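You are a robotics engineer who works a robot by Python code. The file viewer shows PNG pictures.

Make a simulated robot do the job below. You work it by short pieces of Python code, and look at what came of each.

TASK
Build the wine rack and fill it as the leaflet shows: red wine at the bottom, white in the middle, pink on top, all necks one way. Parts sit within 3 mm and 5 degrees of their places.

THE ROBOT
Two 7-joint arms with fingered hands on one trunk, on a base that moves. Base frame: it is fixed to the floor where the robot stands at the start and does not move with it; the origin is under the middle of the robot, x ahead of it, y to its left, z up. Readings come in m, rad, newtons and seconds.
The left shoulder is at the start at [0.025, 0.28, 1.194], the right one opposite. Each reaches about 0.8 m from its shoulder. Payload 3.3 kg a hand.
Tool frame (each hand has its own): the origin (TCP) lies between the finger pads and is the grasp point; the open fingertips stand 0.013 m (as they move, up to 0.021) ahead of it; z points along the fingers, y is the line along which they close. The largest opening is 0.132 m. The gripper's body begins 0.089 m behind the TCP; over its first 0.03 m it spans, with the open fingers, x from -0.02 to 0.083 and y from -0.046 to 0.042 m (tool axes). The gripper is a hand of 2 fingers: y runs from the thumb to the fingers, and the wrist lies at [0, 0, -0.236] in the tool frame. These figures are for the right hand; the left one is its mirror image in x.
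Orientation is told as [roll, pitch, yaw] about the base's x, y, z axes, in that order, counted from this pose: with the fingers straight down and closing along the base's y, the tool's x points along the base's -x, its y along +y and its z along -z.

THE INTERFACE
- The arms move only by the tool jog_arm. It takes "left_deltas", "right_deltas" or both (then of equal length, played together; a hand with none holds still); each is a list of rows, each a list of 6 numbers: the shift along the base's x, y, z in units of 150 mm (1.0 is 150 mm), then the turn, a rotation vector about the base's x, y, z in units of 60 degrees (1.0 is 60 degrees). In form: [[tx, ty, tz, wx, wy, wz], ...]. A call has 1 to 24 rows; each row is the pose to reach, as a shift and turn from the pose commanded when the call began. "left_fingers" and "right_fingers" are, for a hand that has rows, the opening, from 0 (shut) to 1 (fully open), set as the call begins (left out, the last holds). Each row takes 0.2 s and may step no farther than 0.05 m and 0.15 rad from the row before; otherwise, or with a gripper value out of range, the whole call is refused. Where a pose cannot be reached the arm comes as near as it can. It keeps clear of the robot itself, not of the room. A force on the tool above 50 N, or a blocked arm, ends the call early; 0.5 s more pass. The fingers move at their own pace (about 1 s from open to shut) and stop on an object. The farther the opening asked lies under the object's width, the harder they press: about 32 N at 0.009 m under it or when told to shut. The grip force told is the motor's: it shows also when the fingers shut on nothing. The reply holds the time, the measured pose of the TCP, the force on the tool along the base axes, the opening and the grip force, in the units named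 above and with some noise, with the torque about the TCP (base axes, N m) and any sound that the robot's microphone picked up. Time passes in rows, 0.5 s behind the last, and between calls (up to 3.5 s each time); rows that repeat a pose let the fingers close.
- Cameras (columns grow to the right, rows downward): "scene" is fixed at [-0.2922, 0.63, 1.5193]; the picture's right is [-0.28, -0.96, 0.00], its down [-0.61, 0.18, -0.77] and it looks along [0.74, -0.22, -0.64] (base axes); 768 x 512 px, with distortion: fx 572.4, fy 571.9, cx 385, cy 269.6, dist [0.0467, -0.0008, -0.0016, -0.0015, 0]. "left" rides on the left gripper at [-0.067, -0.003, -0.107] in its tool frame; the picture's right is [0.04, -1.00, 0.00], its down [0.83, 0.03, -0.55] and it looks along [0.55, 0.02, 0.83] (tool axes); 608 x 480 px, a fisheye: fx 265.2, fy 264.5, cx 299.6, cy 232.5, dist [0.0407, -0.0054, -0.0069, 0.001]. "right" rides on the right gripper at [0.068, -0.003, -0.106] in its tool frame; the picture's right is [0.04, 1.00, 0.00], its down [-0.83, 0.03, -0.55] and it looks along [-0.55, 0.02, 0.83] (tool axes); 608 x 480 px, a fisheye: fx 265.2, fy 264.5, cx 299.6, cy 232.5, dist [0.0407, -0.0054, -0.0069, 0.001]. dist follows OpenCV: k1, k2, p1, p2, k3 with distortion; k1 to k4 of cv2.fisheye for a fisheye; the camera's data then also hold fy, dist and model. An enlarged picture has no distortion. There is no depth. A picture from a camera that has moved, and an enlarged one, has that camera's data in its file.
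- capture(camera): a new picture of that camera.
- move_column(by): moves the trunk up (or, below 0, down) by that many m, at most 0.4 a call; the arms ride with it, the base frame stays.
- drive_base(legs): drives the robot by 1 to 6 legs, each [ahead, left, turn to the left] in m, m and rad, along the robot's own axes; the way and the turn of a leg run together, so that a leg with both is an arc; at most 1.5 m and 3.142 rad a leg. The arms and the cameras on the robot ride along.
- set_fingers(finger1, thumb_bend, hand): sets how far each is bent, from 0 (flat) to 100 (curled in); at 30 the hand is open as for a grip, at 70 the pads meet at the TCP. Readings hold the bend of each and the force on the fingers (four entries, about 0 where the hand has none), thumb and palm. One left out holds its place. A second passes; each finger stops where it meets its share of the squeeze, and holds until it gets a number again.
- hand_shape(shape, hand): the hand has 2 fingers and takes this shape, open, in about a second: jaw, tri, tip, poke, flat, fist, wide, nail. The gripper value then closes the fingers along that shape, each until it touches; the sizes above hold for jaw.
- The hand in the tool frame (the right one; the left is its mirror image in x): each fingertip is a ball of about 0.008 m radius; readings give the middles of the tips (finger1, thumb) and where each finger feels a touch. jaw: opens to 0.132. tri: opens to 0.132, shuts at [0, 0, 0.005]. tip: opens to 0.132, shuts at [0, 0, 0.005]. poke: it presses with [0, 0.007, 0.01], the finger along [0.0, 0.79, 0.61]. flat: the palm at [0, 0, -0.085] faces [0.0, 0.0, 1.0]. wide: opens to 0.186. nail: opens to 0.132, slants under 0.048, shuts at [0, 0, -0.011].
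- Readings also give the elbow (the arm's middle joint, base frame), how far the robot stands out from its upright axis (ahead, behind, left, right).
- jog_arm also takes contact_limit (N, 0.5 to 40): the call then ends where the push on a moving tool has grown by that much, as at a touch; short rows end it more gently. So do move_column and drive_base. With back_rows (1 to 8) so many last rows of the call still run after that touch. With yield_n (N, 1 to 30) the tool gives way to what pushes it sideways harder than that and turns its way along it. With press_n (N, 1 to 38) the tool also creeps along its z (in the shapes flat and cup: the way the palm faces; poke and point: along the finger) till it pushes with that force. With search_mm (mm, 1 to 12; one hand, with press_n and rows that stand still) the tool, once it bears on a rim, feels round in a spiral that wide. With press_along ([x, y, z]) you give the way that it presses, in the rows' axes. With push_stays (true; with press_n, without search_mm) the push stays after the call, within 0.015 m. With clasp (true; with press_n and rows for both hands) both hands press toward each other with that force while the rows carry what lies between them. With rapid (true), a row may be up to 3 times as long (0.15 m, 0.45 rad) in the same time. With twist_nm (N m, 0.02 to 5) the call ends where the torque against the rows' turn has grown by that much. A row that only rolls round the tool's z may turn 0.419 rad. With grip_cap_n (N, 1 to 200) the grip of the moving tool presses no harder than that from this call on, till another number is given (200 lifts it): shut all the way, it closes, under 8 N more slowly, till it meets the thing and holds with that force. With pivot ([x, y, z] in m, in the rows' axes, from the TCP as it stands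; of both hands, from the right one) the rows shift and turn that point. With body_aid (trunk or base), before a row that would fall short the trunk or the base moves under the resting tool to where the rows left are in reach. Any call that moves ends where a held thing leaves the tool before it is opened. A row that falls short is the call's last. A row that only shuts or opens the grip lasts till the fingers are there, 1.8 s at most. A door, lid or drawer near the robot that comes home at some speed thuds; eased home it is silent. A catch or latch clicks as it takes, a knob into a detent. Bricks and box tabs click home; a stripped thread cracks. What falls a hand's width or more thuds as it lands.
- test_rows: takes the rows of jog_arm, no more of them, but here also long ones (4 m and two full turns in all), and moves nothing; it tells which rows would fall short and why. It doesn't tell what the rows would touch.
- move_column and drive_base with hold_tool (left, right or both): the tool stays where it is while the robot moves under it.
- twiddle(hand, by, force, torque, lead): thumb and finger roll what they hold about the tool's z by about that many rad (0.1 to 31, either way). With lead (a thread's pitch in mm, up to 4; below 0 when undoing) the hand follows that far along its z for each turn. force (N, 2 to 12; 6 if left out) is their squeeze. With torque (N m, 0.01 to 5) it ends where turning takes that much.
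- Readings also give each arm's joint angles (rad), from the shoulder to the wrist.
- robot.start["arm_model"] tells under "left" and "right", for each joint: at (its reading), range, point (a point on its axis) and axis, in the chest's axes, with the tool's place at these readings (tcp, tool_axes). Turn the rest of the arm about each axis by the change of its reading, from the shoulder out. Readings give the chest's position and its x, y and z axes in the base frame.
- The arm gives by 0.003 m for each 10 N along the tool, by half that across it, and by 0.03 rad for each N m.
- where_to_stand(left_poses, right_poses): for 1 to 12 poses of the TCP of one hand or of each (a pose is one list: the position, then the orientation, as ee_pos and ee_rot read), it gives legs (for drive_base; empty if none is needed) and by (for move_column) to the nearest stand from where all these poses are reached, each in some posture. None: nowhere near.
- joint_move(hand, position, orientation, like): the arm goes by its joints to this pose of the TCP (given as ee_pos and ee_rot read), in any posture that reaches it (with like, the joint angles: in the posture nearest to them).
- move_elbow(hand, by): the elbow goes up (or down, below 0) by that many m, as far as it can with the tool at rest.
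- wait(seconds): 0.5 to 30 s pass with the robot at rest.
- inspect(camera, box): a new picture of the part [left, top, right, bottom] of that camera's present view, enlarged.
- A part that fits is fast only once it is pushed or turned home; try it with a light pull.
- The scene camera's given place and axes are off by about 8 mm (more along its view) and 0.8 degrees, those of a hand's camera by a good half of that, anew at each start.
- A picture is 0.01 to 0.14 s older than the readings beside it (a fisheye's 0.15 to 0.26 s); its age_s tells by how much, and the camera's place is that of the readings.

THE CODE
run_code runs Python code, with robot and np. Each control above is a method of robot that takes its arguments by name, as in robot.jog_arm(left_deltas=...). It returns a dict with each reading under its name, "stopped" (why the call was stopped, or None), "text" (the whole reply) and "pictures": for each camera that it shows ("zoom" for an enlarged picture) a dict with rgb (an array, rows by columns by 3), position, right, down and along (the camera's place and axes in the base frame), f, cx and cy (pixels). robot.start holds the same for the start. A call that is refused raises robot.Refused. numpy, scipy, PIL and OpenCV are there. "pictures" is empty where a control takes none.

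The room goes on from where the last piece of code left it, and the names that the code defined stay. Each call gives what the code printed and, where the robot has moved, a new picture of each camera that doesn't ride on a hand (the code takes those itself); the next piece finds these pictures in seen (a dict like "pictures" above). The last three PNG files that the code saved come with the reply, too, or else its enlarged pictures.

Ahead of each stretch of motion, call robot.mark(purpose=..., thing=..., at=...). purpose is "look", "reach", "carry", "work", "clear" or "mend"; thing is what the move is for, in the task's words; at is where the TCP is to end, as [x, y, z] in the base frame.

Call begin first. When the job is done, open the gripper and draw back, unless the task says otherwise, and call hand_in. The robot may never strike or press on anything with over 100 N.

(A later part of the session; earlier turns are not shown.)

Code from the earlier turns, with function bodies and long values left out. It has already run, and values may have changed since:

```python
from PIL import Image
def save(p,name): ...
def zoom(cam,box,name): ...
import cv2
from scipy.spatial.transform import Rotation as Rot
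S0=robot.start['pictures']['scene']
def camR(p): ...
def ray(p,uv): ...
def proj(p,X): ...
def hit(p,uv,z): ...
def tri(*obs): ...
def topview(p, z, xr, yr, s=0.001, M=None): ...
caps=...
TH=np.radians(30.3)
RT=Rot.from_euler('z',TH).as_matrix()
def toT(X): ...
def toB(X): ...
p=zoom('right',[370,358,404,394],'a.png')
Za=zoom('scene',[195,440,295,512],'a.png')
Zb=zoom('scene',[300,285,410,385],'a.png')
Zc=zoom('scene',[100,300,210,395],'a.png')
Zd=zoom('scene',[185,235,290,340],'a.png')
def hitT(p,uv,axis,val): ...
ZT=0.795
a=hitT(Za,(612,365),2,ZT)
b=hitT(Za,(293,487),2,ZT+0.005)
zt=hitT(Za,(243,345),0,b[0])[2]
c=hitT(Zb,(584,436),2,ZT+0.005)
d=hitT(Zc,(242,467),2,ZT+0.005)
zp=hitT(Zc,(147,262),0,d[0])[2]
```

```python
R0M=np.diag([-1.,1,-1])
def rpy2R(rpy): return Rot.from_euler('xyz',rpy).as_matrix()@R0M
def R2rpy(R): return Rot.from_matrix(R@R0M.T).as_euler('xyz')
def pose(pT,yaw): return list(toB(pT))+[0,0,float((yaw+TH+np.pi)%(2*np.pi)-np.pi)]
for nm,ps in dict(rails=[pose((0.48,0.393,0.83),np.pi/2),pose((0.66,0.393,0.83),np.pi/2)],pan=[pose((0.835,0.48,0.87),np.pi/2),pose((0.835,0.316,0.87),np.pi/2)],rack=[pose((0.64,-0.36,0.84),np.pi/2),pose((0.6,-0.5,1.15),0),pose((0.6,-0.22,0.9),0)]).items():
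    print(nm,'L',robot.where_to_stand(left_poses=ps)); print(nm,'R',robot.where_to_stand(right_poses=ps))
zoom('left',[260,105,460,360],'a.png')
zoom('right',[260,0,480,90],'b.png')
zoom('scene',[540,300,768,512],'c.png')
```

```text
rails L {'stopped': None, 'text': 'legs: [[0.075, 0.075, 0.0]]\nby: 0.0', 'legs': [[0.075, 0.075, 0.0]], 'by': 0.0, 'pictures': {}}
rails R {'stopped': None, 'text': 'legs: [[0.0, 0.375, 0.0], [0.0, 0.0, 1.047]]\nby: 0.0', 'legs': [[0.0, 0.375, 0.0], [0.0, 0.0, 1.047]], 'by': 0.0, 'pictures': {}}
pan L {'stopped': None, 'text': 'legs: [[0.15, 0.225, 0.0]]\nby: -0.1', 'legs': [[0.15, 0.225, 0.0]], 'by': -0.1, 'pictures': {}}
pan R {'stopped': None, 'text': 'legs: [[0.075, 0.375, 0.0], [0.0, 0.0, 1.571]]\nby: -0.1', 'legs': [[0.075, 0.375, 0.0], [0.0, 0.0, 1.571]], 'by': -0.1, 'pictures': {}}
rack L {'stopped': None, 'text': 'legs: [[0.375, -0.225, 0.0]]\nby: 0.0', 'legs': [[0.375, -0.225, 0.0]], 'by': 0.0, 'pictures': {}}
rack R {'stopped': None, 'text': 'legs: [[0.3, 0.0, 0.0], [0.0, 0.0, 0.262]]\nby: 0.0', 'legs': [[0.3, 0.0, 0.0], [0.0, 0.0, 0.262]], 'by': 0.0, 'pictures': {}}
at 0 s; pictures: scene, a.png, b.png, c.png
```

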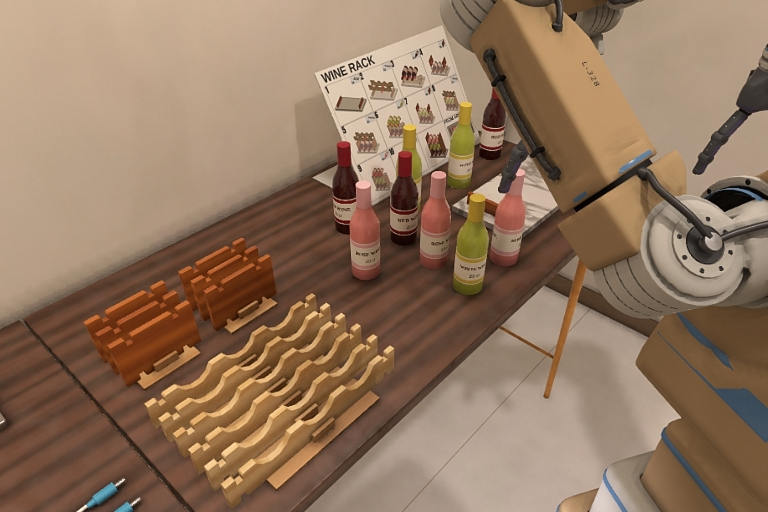

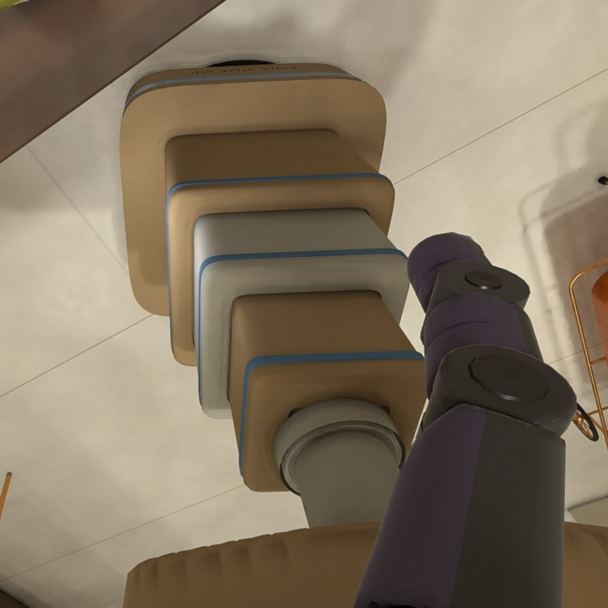

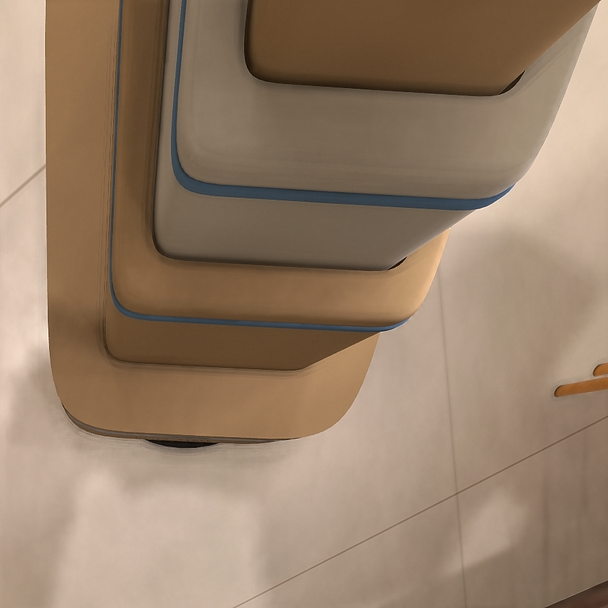

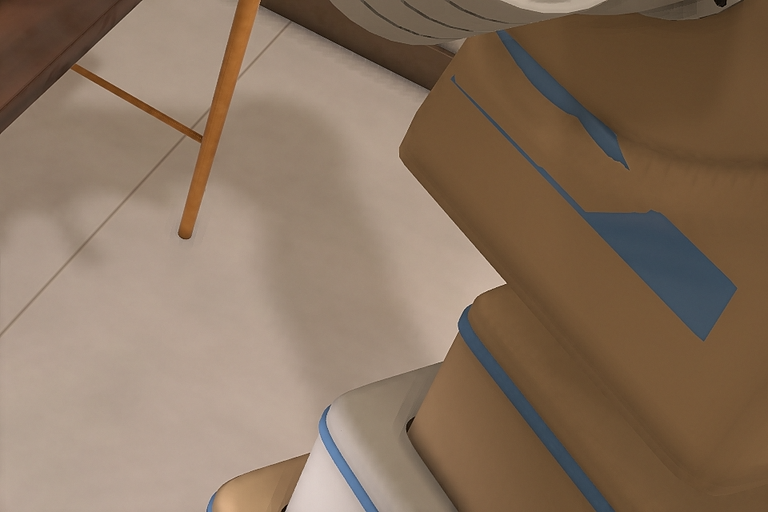

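```python
A=zoom('left',[260,105,460,360],'a.png'); C=zoom('scene',[540,300,768,512],'a.png')
import os; os.remove('a.png')
for n,a,c in [('top box',(250,365),(465,320)),('grey',(203,265),(325,412)),('low',(170,192),(212,500)),('chest',(128,572),(400,155))]:
    print(n,tri((A,a),(C,c)))
AM=robot.start['arm_model']
def fk(hand,q):
    m=AM[hand]; R=np.eye(3); t=np.zeros(3); pts=[]; axs=[]
    for i in range(7):
        p=R@np.array(m['point'][i])+t; a=R@np.array(m['axis'][i]); a/=np.linalg.norm(a); pts.append(p); axs.append(a)
        Ri=Rot.from_rotvec(a*(q[i]-m['at'][i])).as_matrix(); R=Ri@R; t=Ri@(t-p)+p
    return R@np.array(m['tcp'])+t, R@np.array(m['tool_axes']).T, np.array(pts), np.array(axs)
st=robot.start
Rc=np.array(st['chest axes']).T; pc=np.array(st['chest position'])
for h in ['left','right']:
    p,R,pts,_=fk(h,st[h+'_joint angles']); print(h,Rc@p+pc,st[h+'_ee_pos'],R2rpy(Rc@R)); print(pts@Rc.T+pc)
    print('up',np.linalg.norm(pts[3]-pts[1]),'fore',np.linalg.norm(pts[5]-pts[3]))
```

```text
top box (array([0.0845, 0.0842, 0.768 ]), [0.0056, 0.0056])
grey (array([0.1217, 0.1211, 0.6222]), [0.0063, 0.0063])
low (array([0.1542, 0.1572, 0.461 ]), [0.0058, 0.0058])
chest (array([0.0739, 0.2035, 0.9749]), [0.004, 0.004])
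left [0.366  0.1758 1.0697] [0.3705, 0.1765, 1.0659] [ 0.0001 -0.004  -0.0004]
[[0.0255 0.2143 1.1944]
 [0.0255 0.2803 1.1944]
 [0.0894 0.31   1.246 ]
 [0.2502 0.3536 1.3669]
 [0.3246 0.1679 1.3637]
 [0.3651 0.1758 1.3062]
 [0.3653 0.1758 1.2511]]
up 0.29255359904903133 fore 0.22021373715267747
right [ 0.3663 -0.1747  1.038 ] [0.3703, -0.1747, 1.0363] [-0.     -0.0023 -0.0002]
[[ 0.0255 -0.2141  1.1944]
 [ 0.0255 -0.2801  1.1944]
 [ 0.0914 -0.3104  1.2432]
 [ 0.2576 -0.3557  1.3557]
 [ 0.3286 -0.1699  1.3344]
 [ 0.3657 -0.1747  1.2744]
 [ 0.3659 -0.1747  1.2193]]
up 0.2925423185846765 fore 0.22598656704467193
at 0 s; pictures: 038_zoom.png, 039_zoom.png
```

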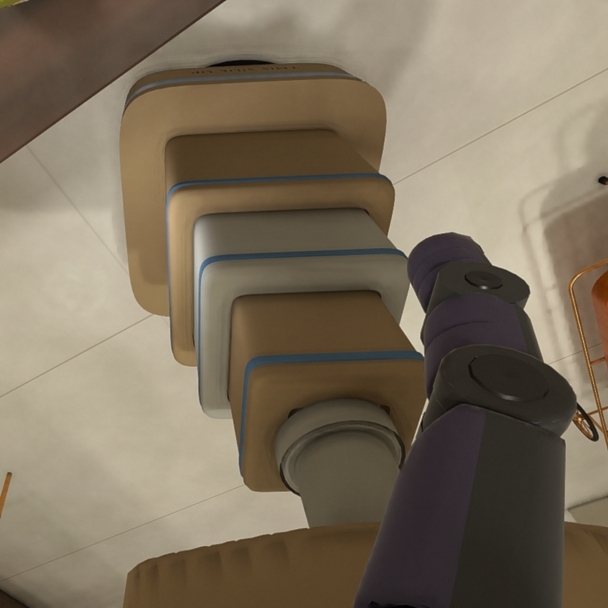

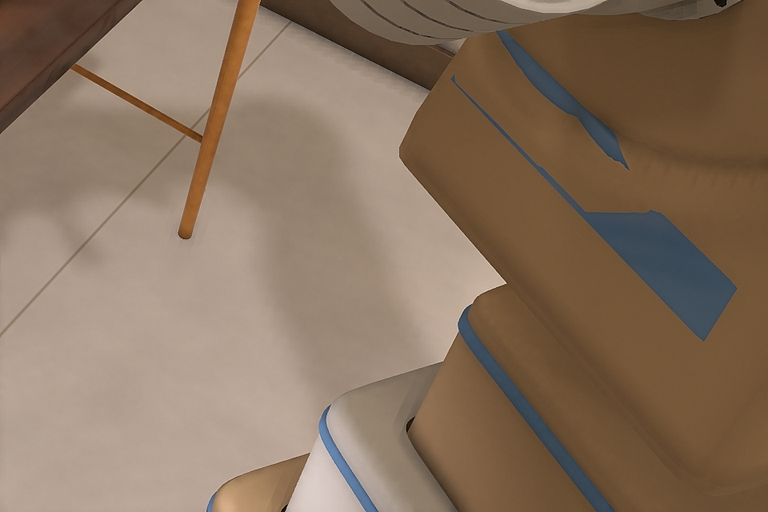

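```python
LIM={h:np.array(AM[h]['range']) for h in AM}
def fkq(hand,q):
    m=AM[hand]; R=np.eye(3); t=np.zeros(3); pts=np.zeros((7,3)); axs=np.zeros((7,3))
    P=_P[hand];Ax=_A[hand];K=_K[hand];K2=_K2[hand]; dq=np.array(q)-_at[hand]
    for i in range(7):
        pts[i]=R@P[i]+t; axs[i]=R@Ax[i]
        Ri=np.eye(3)+np.sin(dq[i])*K[i]+(1-np.cos(dq[i]))*K2[i]
        t=t+R@(P[i]-Ri@P[i]); R=R@Ri
    return R@_tcp[hand]+t,R@_ta[hand],pts,axs
def skew(a): return np.array([[0,-a[2],a[1]],[a[2],0,-a[0]],[-a[1],a[0],0]])
_P={h:np.array(AM[h]['point']) for h in AM}; _A={h:np.array(AM[h]['axis'])/np.linalg.norm(AM[h]['axis'],axis=1)[:,None] for h in AM}
_K={h:[skew(a) for a in _A[h]] for h in AM}; _K2={h:[k@k for k in _K[h]] for h in AM}; _at={h:np.array(AM[h]['at']) for h in AM}
_tcp={h:np.array(AM[h]['tcp']) for h in AM}; _ta={h:Rot.from_matrix(np.array(AM[h]['tool_axes']).T).as_matrix() for h in AM}
def rv(R):
    return cv2.Rodrigues(R)[0].ravel()
def ik(hand,p,R,q0,iters=60,null=0.15):
    q=np.array(q0,float); L=LIM[hand]; mid=L.mean(1); hw=(L[:,1]-L[:,0])/2
    for it in range(iters):
        pp,RR,pts,axs=fkq(hand,q); e=np.r_[p-pp,0.3*rv(R@RR.T)]
        J=np.vstack([np.cross(axs,pp-pts).T,0.3*axs.T])
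        Ji=J.T@np.linalg.inv(J@J.T+1e-4*np.eye(6))
        x=(q-mid)/hw; g=-x**5/hw
        dq=Ji@e+(null*(np.eye(7)-Ji@J)@g if it<iters-8 else 0)
        dq*=min(1,0.3/max(1e-9,np.abs(dq).max())); q=np.clip(q+dq,L[:,0],L[:,1])
    pp,RR,pts,axs=fkq(hand,q); err=np.linalg.norm(np.r_[p-pp,0.3*rv(R@RR.T)])
    return q,err,np.minimum(q-L[:,0],L[:,1]-q).min(),pts
Rz=lambda a:Rot.from_euler('z',a,degrees=True).as_matrix()
Ry=lambda a:Rot.from_euler('y',a,degrees=True).as_matrix()
Rx=lambda a:Rot.from_euler('x',a,degrees=True).as_matrix()
def ikT(hand,stand,pT,RT_,q0=None,**k):
    u,v,hd,zc=stand; Rc=Rz(hd)@Ry(1.7); pc=np.array([u,v,zc])+Rz(hd)@[0.01,0,0]
    q,err,mg,pts=ik(hand,Rc.T@(np.array(pT)-pc),Rc.T@RT_,_at[hand] if q0 is None else q0,**k)
    return q,err,mg,pts@Rc.T+pc
down=lambda yaw:Rz(yaw)@R0M
import time;t0=time.time()
def rep(hand,stand,lst,q0=None):
    for n,p,R in lst:
        q,err,mg,pts=ikT(hand,stand,p,R,q0); 
        print('  %-10s err %.3f mg %.2f'%(n,err,mg),q.round(2),'elbow',pts[3].round(2))
for stand in [(0.15,-0.02,-20,1.194),(0.2,-0.1,-20,1.25),(0.15,-0.1,-30,1.25)]:
    print(stand)
    for y in (90,-90): rep('left',stand,[('rail1 %d'%y,(0.48,0.393,0.825),down(y)),('rail6 %d'%y,(0.66,0.393,0.825),down(y))])
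for stand in [(0.22,-0.22,-50,1.194),(0.22,-0.25,-45,1.28),(0.2,-0.3,-45,1.28)]:
    print(stand)
    for y in (90,-90): rep('left',stand,[('railF %d'%y,(0.56,-0.36,0.84),down(y)),('railB3 %d'%y,(0.64,-0.36,1.07),down(y))])
    for y in (0,180): rep('left',stand,[('panR %d'%y,(0.6,-0.5,0.91),down(y)),('panL3 %d'%y,(0.6,-0.22,1.15),down(y))])
print(time.time()-t0)
```

```text
(0.15, -0.02, -20, 1.194)
  rail1 90   err 0.000 mg 0.25 [ 1.24  1.77 -1.61  2.21 -1.21 -0.17 -0.81] elbow [0.34 0.52 1.2 ]
  rail6 90   err 0.000 mg 0.23 [ 1.69  1.23 -2.01  1.36 -1.23  0.1  -1.08] elbow [0.48 0.44 1.19]
  rail1 -90  err 0.286 mg 0.00 [ 1.43  1.77 -1.76  2.21 -1.27 -0.18 -3.  ] elbow [0.34 0.52 1.19]
  rail6 -90  err 0.366 mg 0.00 [ 2.32  0.92 -2.57  1.42 -0.81  0.74 -3.  ] elbow [0.49 0.39 1.3 ]
(0.2, -0.1, -20, 1.25)
  rail1 90   err 0.000 mg 0.52 [ 1.3   1.94 -2.01  2.   -0.86 -0.18 -1.26] elbow [0.34 0.45 1.26]
  rail6 90   err 0.000 mg 0.41 [ 1.37  1.41 -1.87  1.3  -1.06  0.1  -1.3 ] elbow [0.48 0.4  1.23]
  rail1 -90  err 0.384 mg 0.00 [ 0.48  1.88 -1.52  2.02 -0.51 -0.12 -3.  ] elbow [0.39 0.43 1.31]
  rail6 -90  err 0.506 mg 0.00 [ 2.96  1.21 -2.57  1.72 -1.38  0.77 -3.  ] elbow [0.46 0.39 1.36]
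(0.15, -0.1, -30, 1.25)
  rail1 90   err 0.000 mg 0.47 [ 1.35  2.1  -2.09  1.9  -0.83 -0.1  -1.32] elbow [0.34 0.42 1.27]
  rail6 90   err 0.000 mg 0.48 [ 1.32  1.54 -1.92  1.18 -0.98  0.22 -1.34] elbow [0.48 0.37 1.23]
  rail1 -90  err 0.340 mg 0.00 [-0.13  1.95 -1.43  1.94  0.02  0.01 -3.  ] elbow [0.47 0.37 1.33]
  rail6 -90  err 0.432 mg 0.00 [ 1.93  1.52 -2.57  1.19 -0.93  0.25 -3.  ] elbow [0.49 0.36 1.24]
(0.22, -0.22, -50, 1.194)
  railF 90   err 0.000 mg 0.37 [ 1.79  0.32 -2.07  1.99 -1.1   0.    0.93] elbow [ 0.68 -0.23  1.24]
  railB3 90  err 0.000 mg 0.28 [ 2.48  0.41 -2.19  1.81 -1.19  0.72  0.59] elbow [ 0.65 -0.14  1.4 ]
  railF -90  err 0.000 mg 0.39 [ 1.81  0.31 -2.1   1.99 -1.07  0.01 -2.21] elbow [ 0.68 -0.23  1.24]
  railB3 -90 err 0.000 mg 0.32 [ 2.5   0.4  -2.22  1.82 -1.15  0.73 -2.54] elbow [ 0.64 -0.14  1.4 ]
  panR 0     err 0.000 mg 0.34 [ 1.91 -0.03 -2.15  1.19 -1.13  0.5  -1.03] elbow [ 0.61 -0.3   1.27]
  panL3 0    err 0.000 mg 0.04 [ 2.93  0.72 -2.1   2.22 -1.39  1.01 -0.95] elbow [ 0.63 -0.    1.42]
  panR 180   err 0.226 mg 0.00 [ 2.3  -0.32 -2.57  1.45  0.11  0.84 -3.  ] elbow [ 0.51 -0.3   1.35]
  panL3 180  err 0.311 mg 0.00 [ 2.97  0.61 -2.3   2.25 -1.18  1.02 -3.  ] elbow [ 0.61 -0.02  1.44]
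(0.22, -0.25, -45, 1.28)
  railF 90   err 0.000 mg 0.37 [ 1.5   0.29 -2.04  1.81 -1.1  -0.21  0.71] elbow [ 0.68 -0.23  1.24]
  railB3 90  err 0.000 mg 0.32 [ 2.23  0.44 -2.12  1.91 -1.15  0.45  0.62] elbow [ 0.67 -0.16  1.43]
  railF -90  err 0.000 mg 0.42 [ 1.54  0.27 -2.11  1.81 -1.04 -0.18 -2.41] elbow [ 0.68 -0.23  1.25]
  railB3 -90 err 0.000 mg 0.36 [ 2.25  0.43 -2.15  1.91 -1.11  0.46 -2.51] elbow [ 0.67 -0.16  1.44]
  panR 0     err 0.000 mg 0.33 [ 1.66 -0.07 -2.08  1.08 -1.13  0.3  -1.15] elbow [ 0.61 -0.31  1.29]
  panL3 0    err 0.000 mg 0.07 [ 2.65  0.84 -1.99  2.45 -1.3   0.73 -0.8 ] elbow [ 0.66 -0.01  1.46]
  panR 180   err 0.267 mg 0.00 [ 2.11 -0.4  -2.57  1.38  0.1   0.74 -3.  ] elbow [ 0.52 -0.33  1.39]
  panL3 180  err 0.279 mg 0.00 [ 2.58  0.86 -1.89  2.45 -1.36  0.73 -3.  ] elbow [ 0.67 -0.01  1.45]
(0.2, -0.3, -45, 1.28)
  railF 90   err 0.000 mg 0.36 [ 1.49  0.47 -2.05  1.96 -1.11 -0.29  0.66] elbow [ 0.68 -0.23  1.24]
  railB3 90  err 0.000 mg 0.28 [ 2.28  0.62 -2.15  2.04 -1.19  0.42  0.56] elbow [ 0.67 -0.16  1.43]
  railF -90  err 0.000 mg 0.40 [ 1.52  0.45 -2.11  1.97 -1.06 -0.27 -2.47] elbow [ 0.68 -0.24  1.25]
  railB3 -90 err 0.000 mg 0.30 [ 2.3   0.61 -2.18  2.04 -1.16  0.42 -2.58] elbow [ 0.66 -0.16  1.43]
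  panR 0     err 0.000 mg 0.36 [ 1.7   0.13 -2.07  1.39 -1.11  0.19 -1.08] elbow [ 0.63 -0.32  1.3 ]
  panL3 0    err 0.000 mg 0.01 [ 2.79  1.02 -2.09  2.51 -1.44  0.77 -0.98] elbow [ 0.64 -0.01  1.44]
  panR 180   err 0.269 mg 0.00 [ 2.18 -0.32 -2.57  1.6   0.06  0.62 -3.  ] elbow [ 0.51 -0.36  1.41]
  panL3 180  err 0.329 mg 0.00 [ 2.71  1.03 -1.99  2.5  -1.47  0.77 -3.  ] elbow [ 0.64 -0.01  1.43]
1.2396466732025146
at 0 s; pictures: none, as the robot has not moved
```

```python
def botR(hand,al,b,h):
    a=np.radians(al); b=np.array(b,float);h=np.array(h,float)
    z=np.cos(a)*h-np.sin(a)*b; c=-np.cos(a)*b-np.sin(a)*h
    x=c if hand=='right' else -c
    return np.array([x,np.cross(z,x),z]).T
def pickR(hand,al,phi): return botR(hand,al,[0,0,1],[np.cos(np.radians(phi)),np.sin(np.radians(phi)),0])
def placeR(hand,al): return botR(hand,al,[-1,0,0],[0,0,-1])
BOT={k:toT(hit(S0,v,0.998))[:2] for k,v in caps.items()}; BOT['red3']=np.array([0.80,-0.49])
print(BOT)
qp=_at['right'].copy(); ql=qp.copy(); ql[6]=-1.5
for stand in [(0.22,-0.05,0,1.28),(0.15,-0.1,0,1.28),(0.2,-0.1,20,1.28),(0.15,-0.2,20,1.3),(0.22,0.0,-15,1.3)]:
    print(stand)
    rep('right',stand,[(k,(*BOT[k],0.875),pickR('right',50,ph)) for k,ph in [('red3',0),('red2',65),('red1',37),('white2',10),('white1',10),('white3',80),('pink1',30)]],qp)
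    rep('right',stand,[('pl %.2f %.2f'%(v,z),(0.585,v,z),placeR('right',50)) for v,z in [(-0.28,0.87),(-0.44,0.87),(-0.28,1.1),(-0.44,1.1)]],ql)
```

```text
{'red1': array([0.8111, 0.0135]), 'pink1': array([0.6812, 0.0921]), 'red2': array([ 0.7019, -0.0405]), 'white1': array([ 0.771 , -0.1303]), 'pink2': array([ 0.6101, -0.0258]), 'white2': array([ 0.5143, -0.0118]), 'pink3': array([ 0.5073, -0.131 ]), 'white3': array([ 0.7524, -0.2926]), 'red3': array([ 0.8 , -0.49])}
(0.22, -0.05, 0, 1.28)
  red3       err 0.000 mg 0.78 [ 1.27  0.9  -1.78  1.22 -0.39 -0.24  0.24] elbow [ 0.44 -0.54  1.21]
  red2       err 0.000 mg 0.65 [ 1.29  0.25 -1.81  1.29 -0.49 -0.09 -0.2 ] elbow [ 0.52 -0.37  1.19]
  red1       err 0.006 mg 0.00 [ 1.27 -0.4  -2.32  0.28 -0.38  0.19  0.51] elbow [ 0.49 -0.2   1.18]
  white2     err 0.111 mg 0.00 [ 1.36 -0.4  -2.2   1.67 -1.47 -0.81  2.39] elbow [ 0.49 -0.2   1.2 ]
  white1     err 0.000 mg 0.57 [ 1.32  0.17 -1.83  1.29 -0.68 -0.71  0.71] elbow [ 0.52 -0.35  1.19]
  white3     err 0.000 mg 0.53 [ 1.36  0.45 -2.04  0.63 -0.54  0.88 -0.78] elbow [ 0.51 -0.43  1.2 ]
  pink1      err 0.000 mg 0.10 [ 1.12 -0.31 -1.65  0.96 -0.62 -0.77  0.29] elbow [ 0.48 -0.22  1.15]
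  pl -0.28 0.87 err 0.230 mg 0.00 [ 1.48 -0.4  -2.57  2.22 -1.47 -1.04  0.25] elbow [ 0.5  -0.2   1.23]
  pl -0.44 0.87 err 0.138 mg 0.00 [ 1.29  1.18 -2.57  2.1   0.88 -0.73 -3.  ] elbow [ 0.36 -0.59  1.22]
  pl -0.28 1.10 err 0.157 mg 0.00 [ 2.55 -0.09 -2.41  2.51 -1.16 -0.76 -0.4 ] elbow [ 0.43 -0.29  1.5 ]
  pl -0.44 1.10 err 0.083 mg 0.00 [ 1.87  1.63 -1.59  2.51 -1.24 -0.54 -2.17] elbow [ 0.25 -0.62  1.28]
(0.15, -0.1, 0, 1.28)
  red3       err 0.000 mg 0.74 [ 1.29  0.55 -1.8   0.77 -0.44 -0.1   0.27] elbow [ 0.42 -0.51  1.2 ]
  red2       err 0.000 mg 0.20 [ 1.3  -0.2  -2.    0.47 -0.43  0.37 -0.16] elbow [ 0.44 -0.3   1.19]
  red1       err 0.169 mg 0.00 [ 1.29 -0.4  -2.57  0.13 -0.05  0.41  1.24] elbow [ 0.42 -0.25  1.18]
  white2     err 0.000 mg 0.10 [ 0.91 -0.31 -1.52  1.3  -1.2  -1.38  1.03] elbow [ 0.38 -0.27  1.11]
  white1     err 0.000 mg 0.19 [ 1.25 -0.21 -1.75  0.49 -0.59 -0.39  0.39] elbow [ 0.44 -0.29  1.18]
  white3     err 0.034 mg 0.20 [ 1.35  0.25 -2.36  0.44 -0.01  0.98 -0.21] elbow [ 0.45 -0.43  1.19]
  pink1      err 0.282 mg 0.00 [ 1.1  -0.4  -2.02  0.03 -0.6  -0.08  0.29] elbow [ 0.4  -0.24  1.15]
  pl -0.28 0.87 err 0.000 mg 0.35 [ 1.38  0.32 -2.21  1.92 -0.84 -1.3  -1.7 ] elbow [ 0.45 -0.45  1.2 ]
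  pl -0.44 0.87 err 0.016 mg 0.00 [ 1.42  0.91 -2.57  1.99  0.57 -0.93 -3.  ] elbow [ 0.36 -0.6   1.22]
  pl -0.28 1.10 err 0.000 mg 0.09 [ 2.33  0.09 -2.25  2.42 -1.18 -0.6  -0.88] elbow [ 0.4  -0.38  1.46]
  pl -0.44 1.10 err 0.000 mg 0.03 [ 2.08  1.16 -1.96  2.49 -1.19 -0.67 -1.91] elbow [ 0.31 -0.64  1.34]
(0.2, -0.1, 20, 1.28)
  red3       err 0.000 mg 0.73 [ 1.16  1.38 -1.83  1.65 -0.24 -0.47  0.38] elbow [ 0.48 -0.59  1.24]
  red2       err 0.000 mg 0.77 [ 1.26  0.59 -1.79  1.6  -0.43 -0.35 -0.04] elbow [ 0.59 -0.4   1.19]
  red1       err 0.000 mg 0.57 [ 1.31  0.17 -1.81  0.98 -0.53 -0.4   0.37] elbow [ 0.59 -0.28  1.19]
  white2     err 0.099 mg 0.00 [ 1.45 -0.4  -2.27  1.64 -1.47 -0.58  2.66] elbow [ 0.51 -0.14  1.22]
  white1     err 0.000 mg 0.59 [ 1.35  0.44 -1.87  1.56 -0.87 -0.87  1.12] elbow [ 0.6  -0.36  1.21]
  white3     err 0.000 mg 0.76 [ 1.26  1.09 -1.81  1.32 -0.49  0.47 -0.68] elbow [ 0.54 -0.53  1.22]
  pink1      err 0.000 mg 0.29 [ 1.25 -0.11 -1.75  1.11 -0.8  -0.82  0.78] elbow [ 0.55 -0.21  1.18]
  pl -0.28 0.87 err 0.270 mg 0.00 [ 1.35 -0.4  -2.57  2.33 -1.47 -0.6   0.74] elbow [ 0.51 -0.15  1.19]
  pl -0.44 0.87 err 0.000 mg 0.00 [ 1.16  0.92 -2.57  2.25 -1.39 -1.91 -0.82] elbow [ 0.55 -0.51  1.18]
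  pl -0.28 1.10 err 0.298 mg 0.00 [ 2.82 -0.07 -2.19  2.51 -1.17 -0.35  0.09] elbow [ 0.41 -0.28  1.55]
  pl -0.44 1.10 err 0.269 mg 0.00 [ 1.68  2.57 -1.31  2.51 -1.08 -0.37 -2.31] elbow [ 0.17 -0.6   1.27]
(0.15, -0.2, 20, 1.3)
  red3       err 0.000 mg 0.77 [ 1.19  1.04 -1.8   1.46 -0.38 -0.57  0.53] elbow [ 0.5  -0.63  1.23]
  red2       err 0.000 mg 0.55 [ 1.25  0.15 -1.82  0.93 -0.43 -0.08 -0.06] elbow [ 0.53 -0.38  1.2 ]
  red1       err 0.210 mg 0.00 [ 1.28 -0.38 -2.57  0.12 -0.11  0.42  1.48] elbow [ 0.46 -0.26  1.2 ]
  white2     err 0.000 mg 0.05 [ 0.87 -0.35 -1.44  1.03 -0.98 -1.45  0.98] elbow [ 0.42 -0.27  1.13]
  white1     err 0.000 mg 0.44 [ 1.27  0.04 -1.81  0.83 -0.71 -0.64  0.82] elbow [ 0.52 -0.35  1.2 ]
  white3     err 0.000 mg 0.71 [ 1.27  0.71 -1.85  0.96 -0.45  0.51 -0.57] elbow [ 0.54 -0.54  1.22]
  pink1      err 0.263 mg 0.00 [ 1.3  -0.4  -2.57  0.33 -0.34  0.26  1.93] elbow [ 0.45 -0.25  1.2 ]
  pl -0.28 0.87 err 0.088 mg 0.00 [ 1.41 -0.33 -2.57  1.87 -1.47 -0.81 -0.1 ] elbow [ 0.48 -0.26  1.23]
  pl -0.44 0.87 err 0.000 mg 0.26 [ 1.19  0.74 -2.3   2.15 -1.14 -1.63 -1.21] elbow [ 0.52 -0.56  1.19]
  pl -0.28 1.10 err 0.014 mg 0.00 [ 2.39 -0.29 -2.29  2.51 -1.28 -0.36 -0.13] elbow [ 0.43 -0.29  1.48]
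  pl -0.44 1.10 err 0.324 mg 0.00 [ 2.48  0.   -2.57  2.51 -1.47 -0.93  0.29] elbow [ 0.46 -0.37  1.51]
(0.22, 0.0, -15, 1.3)
  red3       err 0.014 mg 0.03 [ 1.18  0.16 -2.53  0.08 -0.    0.5   0.77] elbow [ 0.41 -0.37  1.16]
  red2       err 0.000 mg 0.29 [ 1.26 -0.11 -1.88  0.74 -0.52  0.28 -0.42] elbow [ 0.45 -0.29  1.2 ]
  red1       err 0.123 mg 0.00 [ 1.27 -0.37 -2.57  0.35 -0.08  0.28  0.87] elbow [ 0.44 -0.23  1.19]
  white2     err 0.000 mg 0.08 [ 0.89 -0.19 -1.73  1.65 -1.38 -1.37  1.26] elbow [ 0.4  -0.25  1.12]
  white1     err 0.000 mg 0.32 [ 1.22 -0.08 -1.78  0.86 -0.51 -0.46  0.29] elbow [ 0.44 -0.3   1.19]
  white3     err 0.061 mg 0.17 [ 1.32  0.14 -2.39  0.36 -0.    1.11 -0.35] elbow [ 0.43 -0.37  1.2 ]
  pink1      err 0.027 mg 0.00 [ 0.96 -0.4  -1.54  0.75 -0.45 -0.64 -0.23] elbow [ 0.41 -0.2   1.15]
  pl -0.28 0.87 err 0.000 mg 0.00 [ 1.34  0.49 -2.55  1.93  0.55 -1.08 -3.  ] elbow [ 0.38 -0.46  1.21]
  pl -0.44 0.87 err 0.021 mg 0.00 [ 1.43  0.89 -2.57  1.76  0.48 -0.55 -3.  ] elbow [ 0.3  -0.54  1.24]
  pl -0.28 1.10 err 0.000 mg 0.03 [ 2.12  0.47 -2.13  2.49 -1.1  -0.81 -1.47] elbow [ 0.38 -0.45  1.42]
  pl -0.44 1.10 err 0.000 mg 0.25 [ 1.74  1.33 -1.73  2.26 -0.79 -0.48 -2.66] elbow [ 0.19 -0.57  1.31]
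at 0 s; pictures: none, as the robot has not moved
```

```python
PICS={}
def snap(name,cam,box=None,show=None):
    if box is None: p=robot.capture(camera=cam)['pictures'][cam]
    else: p=robot.inspect(camera=cam,box=[int(round(b)) for b in box])['pictures']['zoom']
    p=dict(p); p['cam']=cam; PICS[name]=p
    if show: save(p,show)
    return p
snap('L0','left'); snap('R0','right'); snap('S0','scene')
snap('L0a','left',[70,150,140,260],'a.png')
snap('L0f1','left',[125,195,205,275]); snap('L0f2','left',[400,185,480,265])
snap('R0f1','right',[115,175,195,255]); snap('R0f2','right',[405,185,485,265])
snap('R0a','right',[285,295,355,365]); snap('R0b','right',[270,230,460,380]); snap('R0c','right',[460,180,600,330])
snap('S0rails','scene',[130,280,410,512]); snap('S0a','scene',[195,440,295,512]); snap('S0b','scene',[300,285,410,385])
snap('S0c','scene',[100,300,210,395]); snap('S0d','scene',[185,235,290,340]); snap('S0e','scene',[430,150,560,260]); snap('S0f','scene',[260,390,370,470])
p=snap('S0bot','scene',[400,185,560,300],'b.png')
p=snap('Rleaf','right',[370,358,404,394])
img=np.ascontiguousarray(p['rgb'][::-1,::-1])
# affine rectification from the rails and side panel in the drawing
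o=np.array([225.,252]); eu=(np.array([256.,343])-o)/0.077; ev=(np.array([355.,199])-np.array([273.,216]))/0.082
Mi=np.linalg.inv(np.array([eu,ev]).T)
for n,uv in dict(bottom=(273,214),neck=(354,445),capstart=(337,398),shoulder=(321,349),plateTL=(171,199),plateBL=(248,405),pan_top=(211,218),pan_bot=(268,374)).items(): print(n,Mi@(np.array(uv)-o))
Image.fromarray(np.hstack([PICS['L0f1']['rgb'],PICS['L0f2']['rgb']])).save('c.png')
```

```text
bottom [-0.0222  0.0569]
neck [0.1737 0.0591]
capstart [0.1337 0.0582]
shoulder [0.0924 0.0588]
plateTL [-0.0507 -0.0336]
plateBL [ 0.1247 -0.0272]
pan_top [-0.0292 -0.0023]
pan_bot [0.1035 0.0013]
at 0 s; pictures: a.png, b.png, c.png
```

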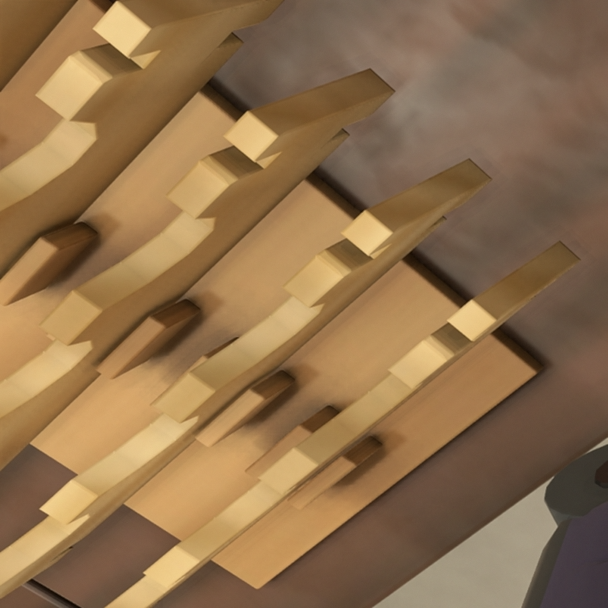

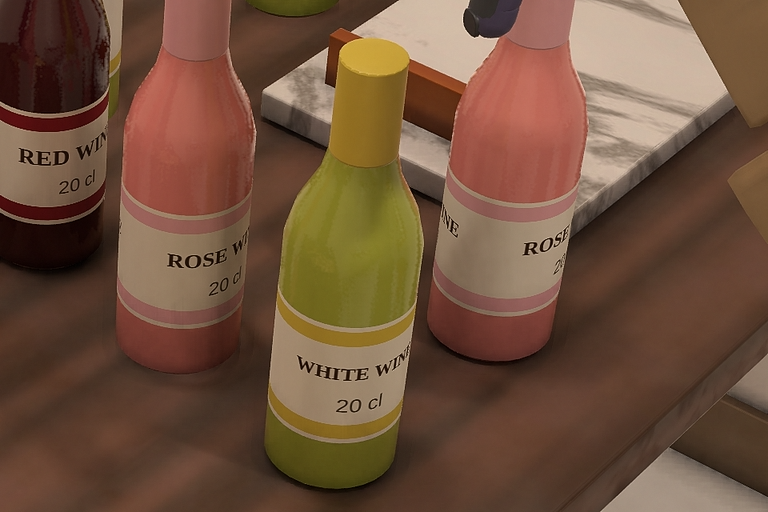

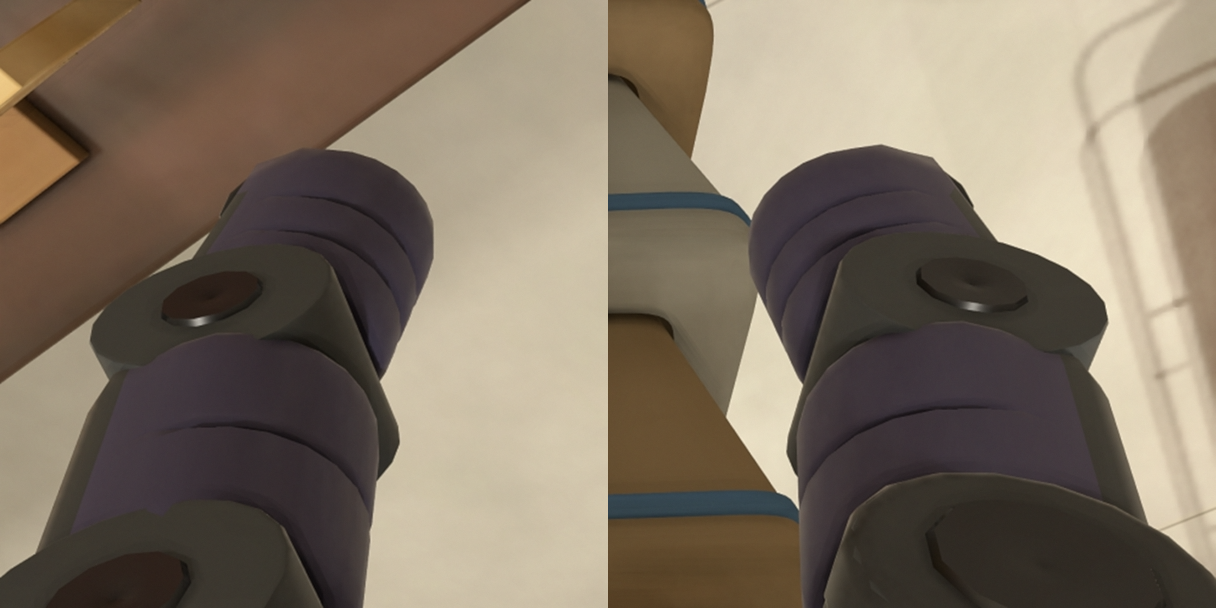

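```python
from scipy.interpolate import PchipInterpolator
from scipy.spatial.transform import Slerp
ST={k:v for k,v in robot.start.items() if k not in('pictures','arm_model')}
def upd(r):
    for k,v in r.items():
        if k!='pictures': ST[k]=v
    return r
def cur(hand): return toT(ST[hand+'_ee_pos']), RT.T@rpy2R(ST[hand+'_ee_rot'])
def stand():
    x,y,h=ST['robot x, y, heading']; p=toT([x,y,0]); return (round(p[0],4),round(p[1],4),round(np.degrees(h-TH),2),ST['chest position'][2])
def info(hand):
    p,R=cur(hand); e=np.degrees(R2rpy(R))
    print(hand,'t',ST['t'],'T',p,'rpy',e.round(2),'w',ST[hand+'_width'],'grip',ST[hand+'_finger_force'],'F',toT(ST[hand+'_ft_force']).round(1),'M',toT(ST[hand+'_ft_torque']).round(2),'stopped:',ST['stopped'])
    print('   q',ST[hand+'_joint angles'],'elbow',toT(ST[hand+'_elbow']).round(2),'stand',stand())
    for l in ST['text'].split('\n'):
        if ':' not in l or any(w in l.lower() for w in('sound','heard','short','touch')): print('   >>',l)
def mkpath(p0,R0_,wps,dmax=0.04,amax=0.125,nmin=2):
    P=[np.array(p0)]+[np.array(w[0],float) for w in wps]; Rs=[R0_]
    for w in wps: Rs.append(Rs[-1] if w[1] is None else w[1])
    s=[0]
    for i in range(1,len(P)): s.append(s[-1]+max(np.linalg.norm(P[i]-P[i-1])/dmax,np.linalg.norm(rv(Rs[i]@Rs[i-1].T))/amax,1e-3))
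    s=np.array(s); fp=PchipInterpolator(s,np.array(P)) if len(P)>2 else (lambda x:np.array([P[0]+(P[1]-P[0])*k/s[-1] for k in x])); fr=Slerp(s,Rot.from_matrix(Rs))
    n=max(nmin,int(np.ceil(s[-1]))+1)
    while True:
        w=np.ones(n)
        if n>=5: w[0]=0.45;w[1]=0.85;w[-1]=0.35;w[-2]=0.75
        elif n>=3: w[0]=0.7;w[-1]=0.5
        x=np.minimum(np.cumsum(w)/w.sum()*s[-1],s[-1]); pp=fp(x); rr=fr(x)
        dp=np.linalg.norm(np.diff(np.vstack([P[0],pp]),axis=0),axis=1).max()
        ra=Rot.concatenate([Rot.from_matrix(R0_),rr]); da=(ra[1:]*ra[:-1].inv()).magnitude().max()
        if dp<=min(0.048,dmax*1.2) and da<=min(0.145,amax*1.16): break
        n+=1
    return list(zip(pp,rr.as_matrix()))
def rows(p0,R0_,path):
    return [[float(x) for x in np.r_[toB(p-p0)/0.15,toB(Rot.from_matrix(R@R0_.T).as_rotvec())/np.radians(60)]] for p,R in path]
def test(hand,wps,**k):
    p0,R0_=cur(hand); path=mkpath(p0,R0_,wps,**k)
    if len(path)>24: path=[path[int(i)] for i in np.round(np.linspace(0,len(path)-1,24))]
    r=robot.test_rows(**{hand+'_deltas':rows(p0,R0_,path)}); print('test:',r['text']); return r
def go(hand,wps,fingers=None,dmax=0.04,amax=0.125,nmin=2,hold=0,**kw):
    p0,R0_=cur(hand); path=mkpath(p0,R0_,wps,dmax,amax,nmin); path+= [path[-1]]*hold
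    nch=int(np.ceil(len(path)/24)); sz=int(np.ceil(len(path)/nch))
    for c in range(nch):
        ch=path[c*sz:(c+1)*sz]; a={hand+'_deltas':rows(p0,R0_,ch)}; a.update(kw)
        if fingers is not None and c==0: a[hand+'_fingers']=float(fingers)
        r=upd(robot.jog_arm(**a)); p0,R0_=ch[-1]
        if r['stopped']: break
    info(hand); return r
def mark(purpose,thing,pT): robot.mark(purpose=purpose,thing=thing,at=[round(float(x),4) for x in toB(pT)])
wp=[((0.45,0.2,1.05),down(35)),((0.477,0.393,0.95),down(90))]
t=test('left',wp)
```

```text
test: left hand would fall short: row 11, 12, 13, 14, 15, 16, 17, 18 (row 11: joint 3, 5 at its end (1 is at the shoulder); short by 0.015 m and 0.07 rad; another posture of the arm reaches the last pose; with body_aid the robot looks for a place from which the rows are in reach)
left fingertips at the last pose, as now bent (base frame): [[0.148, 0.542, 0.947], [0.276, 0.617, 0.946]]
at 0 s; pictures: scene
```

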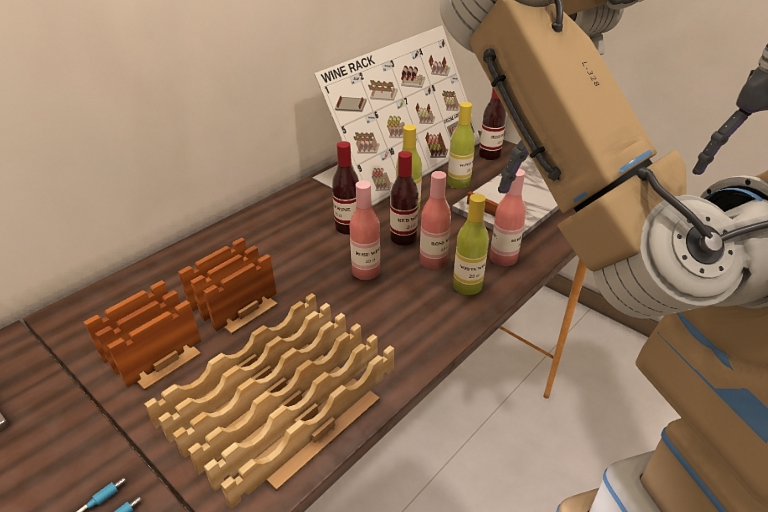

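```python
def follow(hand,stand_,p0,R0_,wps,q0,verbose=False):
    q=np.array(q0);worst=9;we=0;low=9;out=[]
    for p,R in mkpath(p0,R0_,wps):
        q,err,mg,pts=ikT(hand,stand_,p,R,q,iters=16); worst=min(worst,mg); we=max(we,err); low=min(low,pts[3][2]); out.append(round(mg,2))
        if verbose: print(p.round(3),round(err,3),round(mg,2),q.round(2),pts[3].round(2))
    return dict(err=round(we,3),mg=round(worst,2),q=q.round(2),elbow_low=round(low,2),mgs=out)
p0,R0_=cur('left')
for dz in (0,0.06,0.1,0.14):
    for wp_ in ([((0.45,0.2,1.05),down(35)),((0.477,0.393,0.95),down(90)),((0.477,0.393,0.825),None)],[((0.52,0.2,1.04),down(35)),((0.477,0.393,0.93),down(90)),((0.477,0.393,0.825),None)]):
        print(dz,follow('left',(0,0,-30.3,1.194+dz),p0+[0,0,dz],R0_,wp_,ST['left_joint angles']))
```

```text
0 {'err': np.float64(1.035), 'mg': np.float64(0.0), 'q': array([ 2.97,  1.71,  2.57,  0.4 , -1.13, -2.01,  2.21]), 'elbow_low': np.float64(1.08), 'mgs': [np.float64(0.18), np.float64(0.23), np.float64(0.24), np.float64(0.23), np.float64(0.2), np.float64(0.17), np.float64(0.13), np.float64(0.08), np.float64(0.03), np.float64(0.0), np.float64(0.0), np.float64(0.0), np.float64(0.0), np.float64(0.0), np.float64(0.0), np.float64(0.0), np.float64(0.0), np.float64(0.0), np.float64(0.0), np.float64(0.0), np.float64(0.0)]}
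0 {'err': np.float64(0.875), 'mg': np.float64(0.0), 'q': array([ 2.26,  2.32,  2.57,  1.01, -1.47,  2.01,  0.23]), 'elbow_low': np.float64(1.05), 'mgs': [np.float64(0.18), np.float64(0.23), np.float64(0.24), np.float64(0.23), np.float64(0.21), np.float64(0.18), np.float64(0.15), np.float64(0.12), np.float64(0.09), np.float64(0.05), np.float64(0.0), np.float64(0.0), np.float64(0.0), np.float64(0.0), np.float64(0.0), np.float64(0.0), np.float64(0.0), np.float64(0.0), np.float64(0.0), np.float64(0.0), np.float64(0.0)]}
0.06 {'err': np.float64(0.291), 'mg': np.float64(0.0), 'q': array([ 0.8 ,  1.58, -1.36,  1.67, -0.99, -0.04, -0.97]), 'elbow_low': np.float64(1.24), 'mgs': [np.float64(0.18), np.float64(0.24), np.float64(0.25), np.float64(0.25), np.float64(0.23), np.float64(0.2), np.float64(0.16), np.float64(0.12), np.float64(0.07), np.float64(0.01), np.float64(0.0), np.float64(0.0), np.float64(0.0), np.float64(0.0), np.float64(0.0), np.float64(0.0), np.float64(0.0), np.float64(0.12), np.float64(0.29), np.float64(0.42), np.float64(0.47)]}
0.06 {'err': np.float64(0.159), 'mg': np.float64(0.0), 'q': array([ 1.09,  1.58, -1.64,  1.67, -1.  , -0.05, -0.97]), 'elbow_low': np.float64(1.24), 'mgs': [np.float64(0.18), np.float64(0.23), np.float64(0.25), np.float64(0.24), np.float64(0.23), np.float64(0.21), np.float64(0.18), np.float64(0.16), np.float64(0.13), np.float64(0.09), np.float64(0.05), np.float64(0.0), np.float64(0.0), np.float64(0.0), np.float64(0.0), np.float64(0.0), np.float64(0.0), np.float64(0.08), np.float64(0.25), np.float64(0.4), np.float64(0.47)]}
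0.1 {'err': np.float64(0.098), 'mg': np.float64(0.0), 'q': array([ 1.02,  1.5 , -1.72,  1.57, -0.85, -0.04, -0.98]), 'elbow_low': np.float64(1.26), 'mgs': [np.float64(0.18), np.float64(0.24), np.float64(0.26), np.float64(0.26), np.float64(0.25), np.float64(0.22), np.float64(0.19), np.float64(0.15), np.float64(0.11), np.float64(0.06), np.float64(0.0), np.float64(0.0), np.float64(0.0), np.float64(0.0), np.float64(0.0), np.float64(0.0), np.float64(0.09), np.float64(0.23), np.float64(0.41), np.float64(0.56), np.float64(0.62)]}
0.1 {'err': np.float64(0.038), 'mg': np.float64(0.0), 'q': array([ 1.19,  1.5 , -1.91,  1.57, -0.83, -0.03, -0.97]), 'elbow_low': np.float64(1.27), 'mgs': [np.float64(0.18), np.float64(0.24), np.float64(0.26), np.float64(0.26), np.float64(0.24), np.float64(0.23), np.float64(0.21), np.float64(0.18), np.float64(0.16), np.float64(0.14), np.float64(0.1), np.float64(0.04), np.float64(0.0), np.float64(0.0), np.float64(0.0), np.float64(0.0), np.float64(0.08), np.float64(0.22), np.float64(0.41), np.float64(0.57), np.float64(0.64)]}
0.14 {'err': np.float64(0.009), 'mg': np.float64(0.0), 'q': array([ 1.03,  1.39, -1.9 ,  1.45, -0.69, -0.  , -0.97]), 'elbow_low': np.float64(1.29), 'mgs': [np.float64(0.19), np.float64(0.25), np.float64(0.27), np.float64(0.28), np.float64(0.26), np.float64(0.24), np.float64(0.22), np.float64(0.19), np.float64(0.15), np.float64(0.12), np.float64(0.07), np.float64(0.01), np.float64(0.0), np.float64(0.0), np.float64(0.05), np.float64(0.13), np.float64(0.24), np.float64(0.39), np.float64(0.58), np.float64(0.63), np.float64(0.67)]}
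0.14 {'err': np.float64(0.0), 'mg': np.float64(0.09), 'q': array([ 1.06,  1.39, -1.93,  1.46, -0.68, -0.  , -0.96]), 'elbow_low': np.float64(1.29), 'mgs': [np.float64(0.18), np.float64(0.25), np.float64(0.27), np.float64(0.27), np.float64(0.26), np.float64(0.25), np.float64(0.23), np.float64(0.22), np.float64(0.21), np.float64(0.19), np.float64(0.17), np.float64(0.14), np.float64(0.1), np.float64(0.09), np.float64(0.12), np.float64(0.18), np.float64(0.28), np.float64(0.41), np.float64(0.58), np.float64(0.59), np.float64(0.64)]}
at 0 s; pictures: none, as the robot has not moved
```

```python
mark('reach','first rail',(0.477,0.393,0.83))
upd(robot.move_column(by=0.14)); info('left'); info('right'); print(ST['chest position'],ST['chest axes'],ST['trunk travel left (down, up)'])
snap('L1','left',show='a.png'); snap('L1a','left',[75,130,170,245]); snap('R1','right',show='b.png')
wp=[((0.51,0.22,1.07),down(35)),((0.477,0.393,0.95),down(90))]
t=test('left',wp)
```

```text
left t 2.3 T [ 0.4072 -0.0351  1.2048] rpy [ -0.06   0.06 -30.36] w 0.132 grip 0.1 F [-0.   0.1 -0.8] M [0.01 0.02 0.  ] stopped: None
   q [2.241, 0.342, -1.815, 1.738, -1.464, 0.613, -1.791] elbow [0.39 0.18 1.5 ] stand (np.float64(-0.0011), np.float64(-0.001), np.float64(-30.3), 1.3318)
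right t 2.3 T [ 0.2326 -0.3383  1.1751] rpy [ -0.06   0.23 -30.47] w 0.1323 grip 0.1 F [-0.9 -0.1 -0.6] M [ 0.03 -0.02 -0.01] stopped: None
   q [2.14, 0.36, -1.778, 1.782, -1.461, 0.513, 1.395] elbow [ 0.05 -0.44  1.48] stand (np.float64(-0.0011), np.float64(-0.001), np.float64(-30.3), 1.3318)
[0.0057, -0.0001, 1.3318] [[1.0, 0.0, -0.0078], [0.0, 1.0, 0.0], [0.0078, 0.0, 1.0]] [-0.615, 0.146]
test: every row is in reach
left fingertips at the last pose, as now bent (base frame): [[0.149, 0.543, 0.948], [0.278, 0.619, 0.948]]
at 2 s; pictures: scene, a.png, b.png
```

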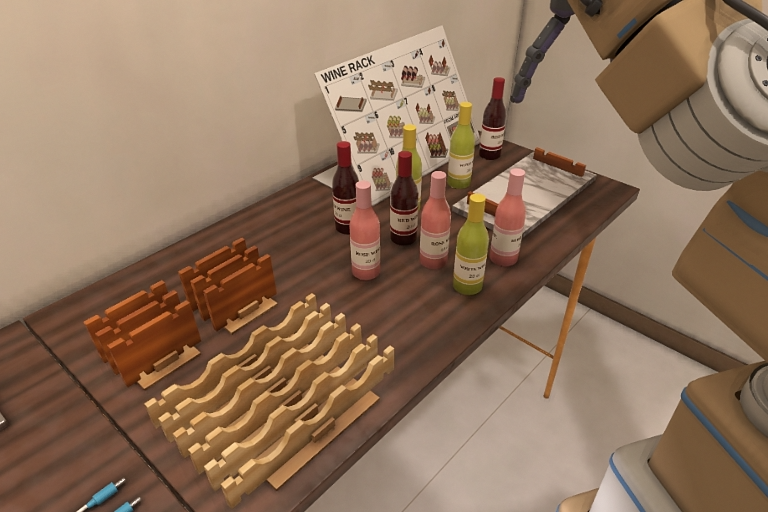

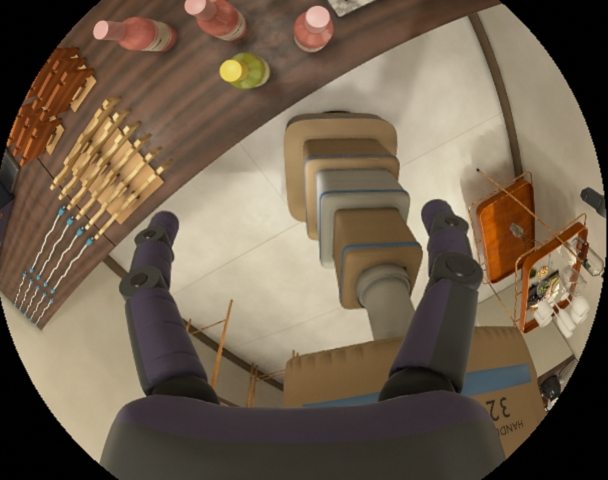

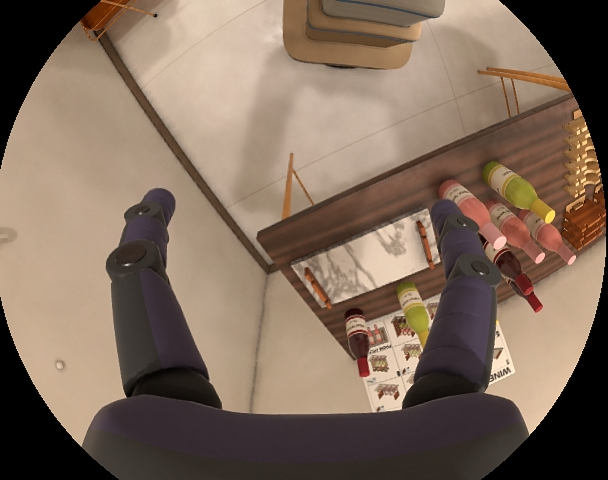

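```python
snap('S1base','scene',[440,135,610,250],'a.png'); snap('S1r','scene',[520,138,605,195]); snap('S1l','scene',[445,175,535,245])
snap('R1base','right',[285,200,445,330],'b.png'); snap('R1r','right',[285,255,345,315]); snap('R1l','right',[395,205,460,275])
snap('S1bots','scene',[320,70,545,300]); snap('R1bots','right',[430,150,590,320])
p=snap('R1leaf','right',[375,305,455,385]); Image.fromarray(p['rgb'][::-1,::-1]).save('c.png')
```

```text
at 2 s; pictures: a.png, b.png, c.png
```

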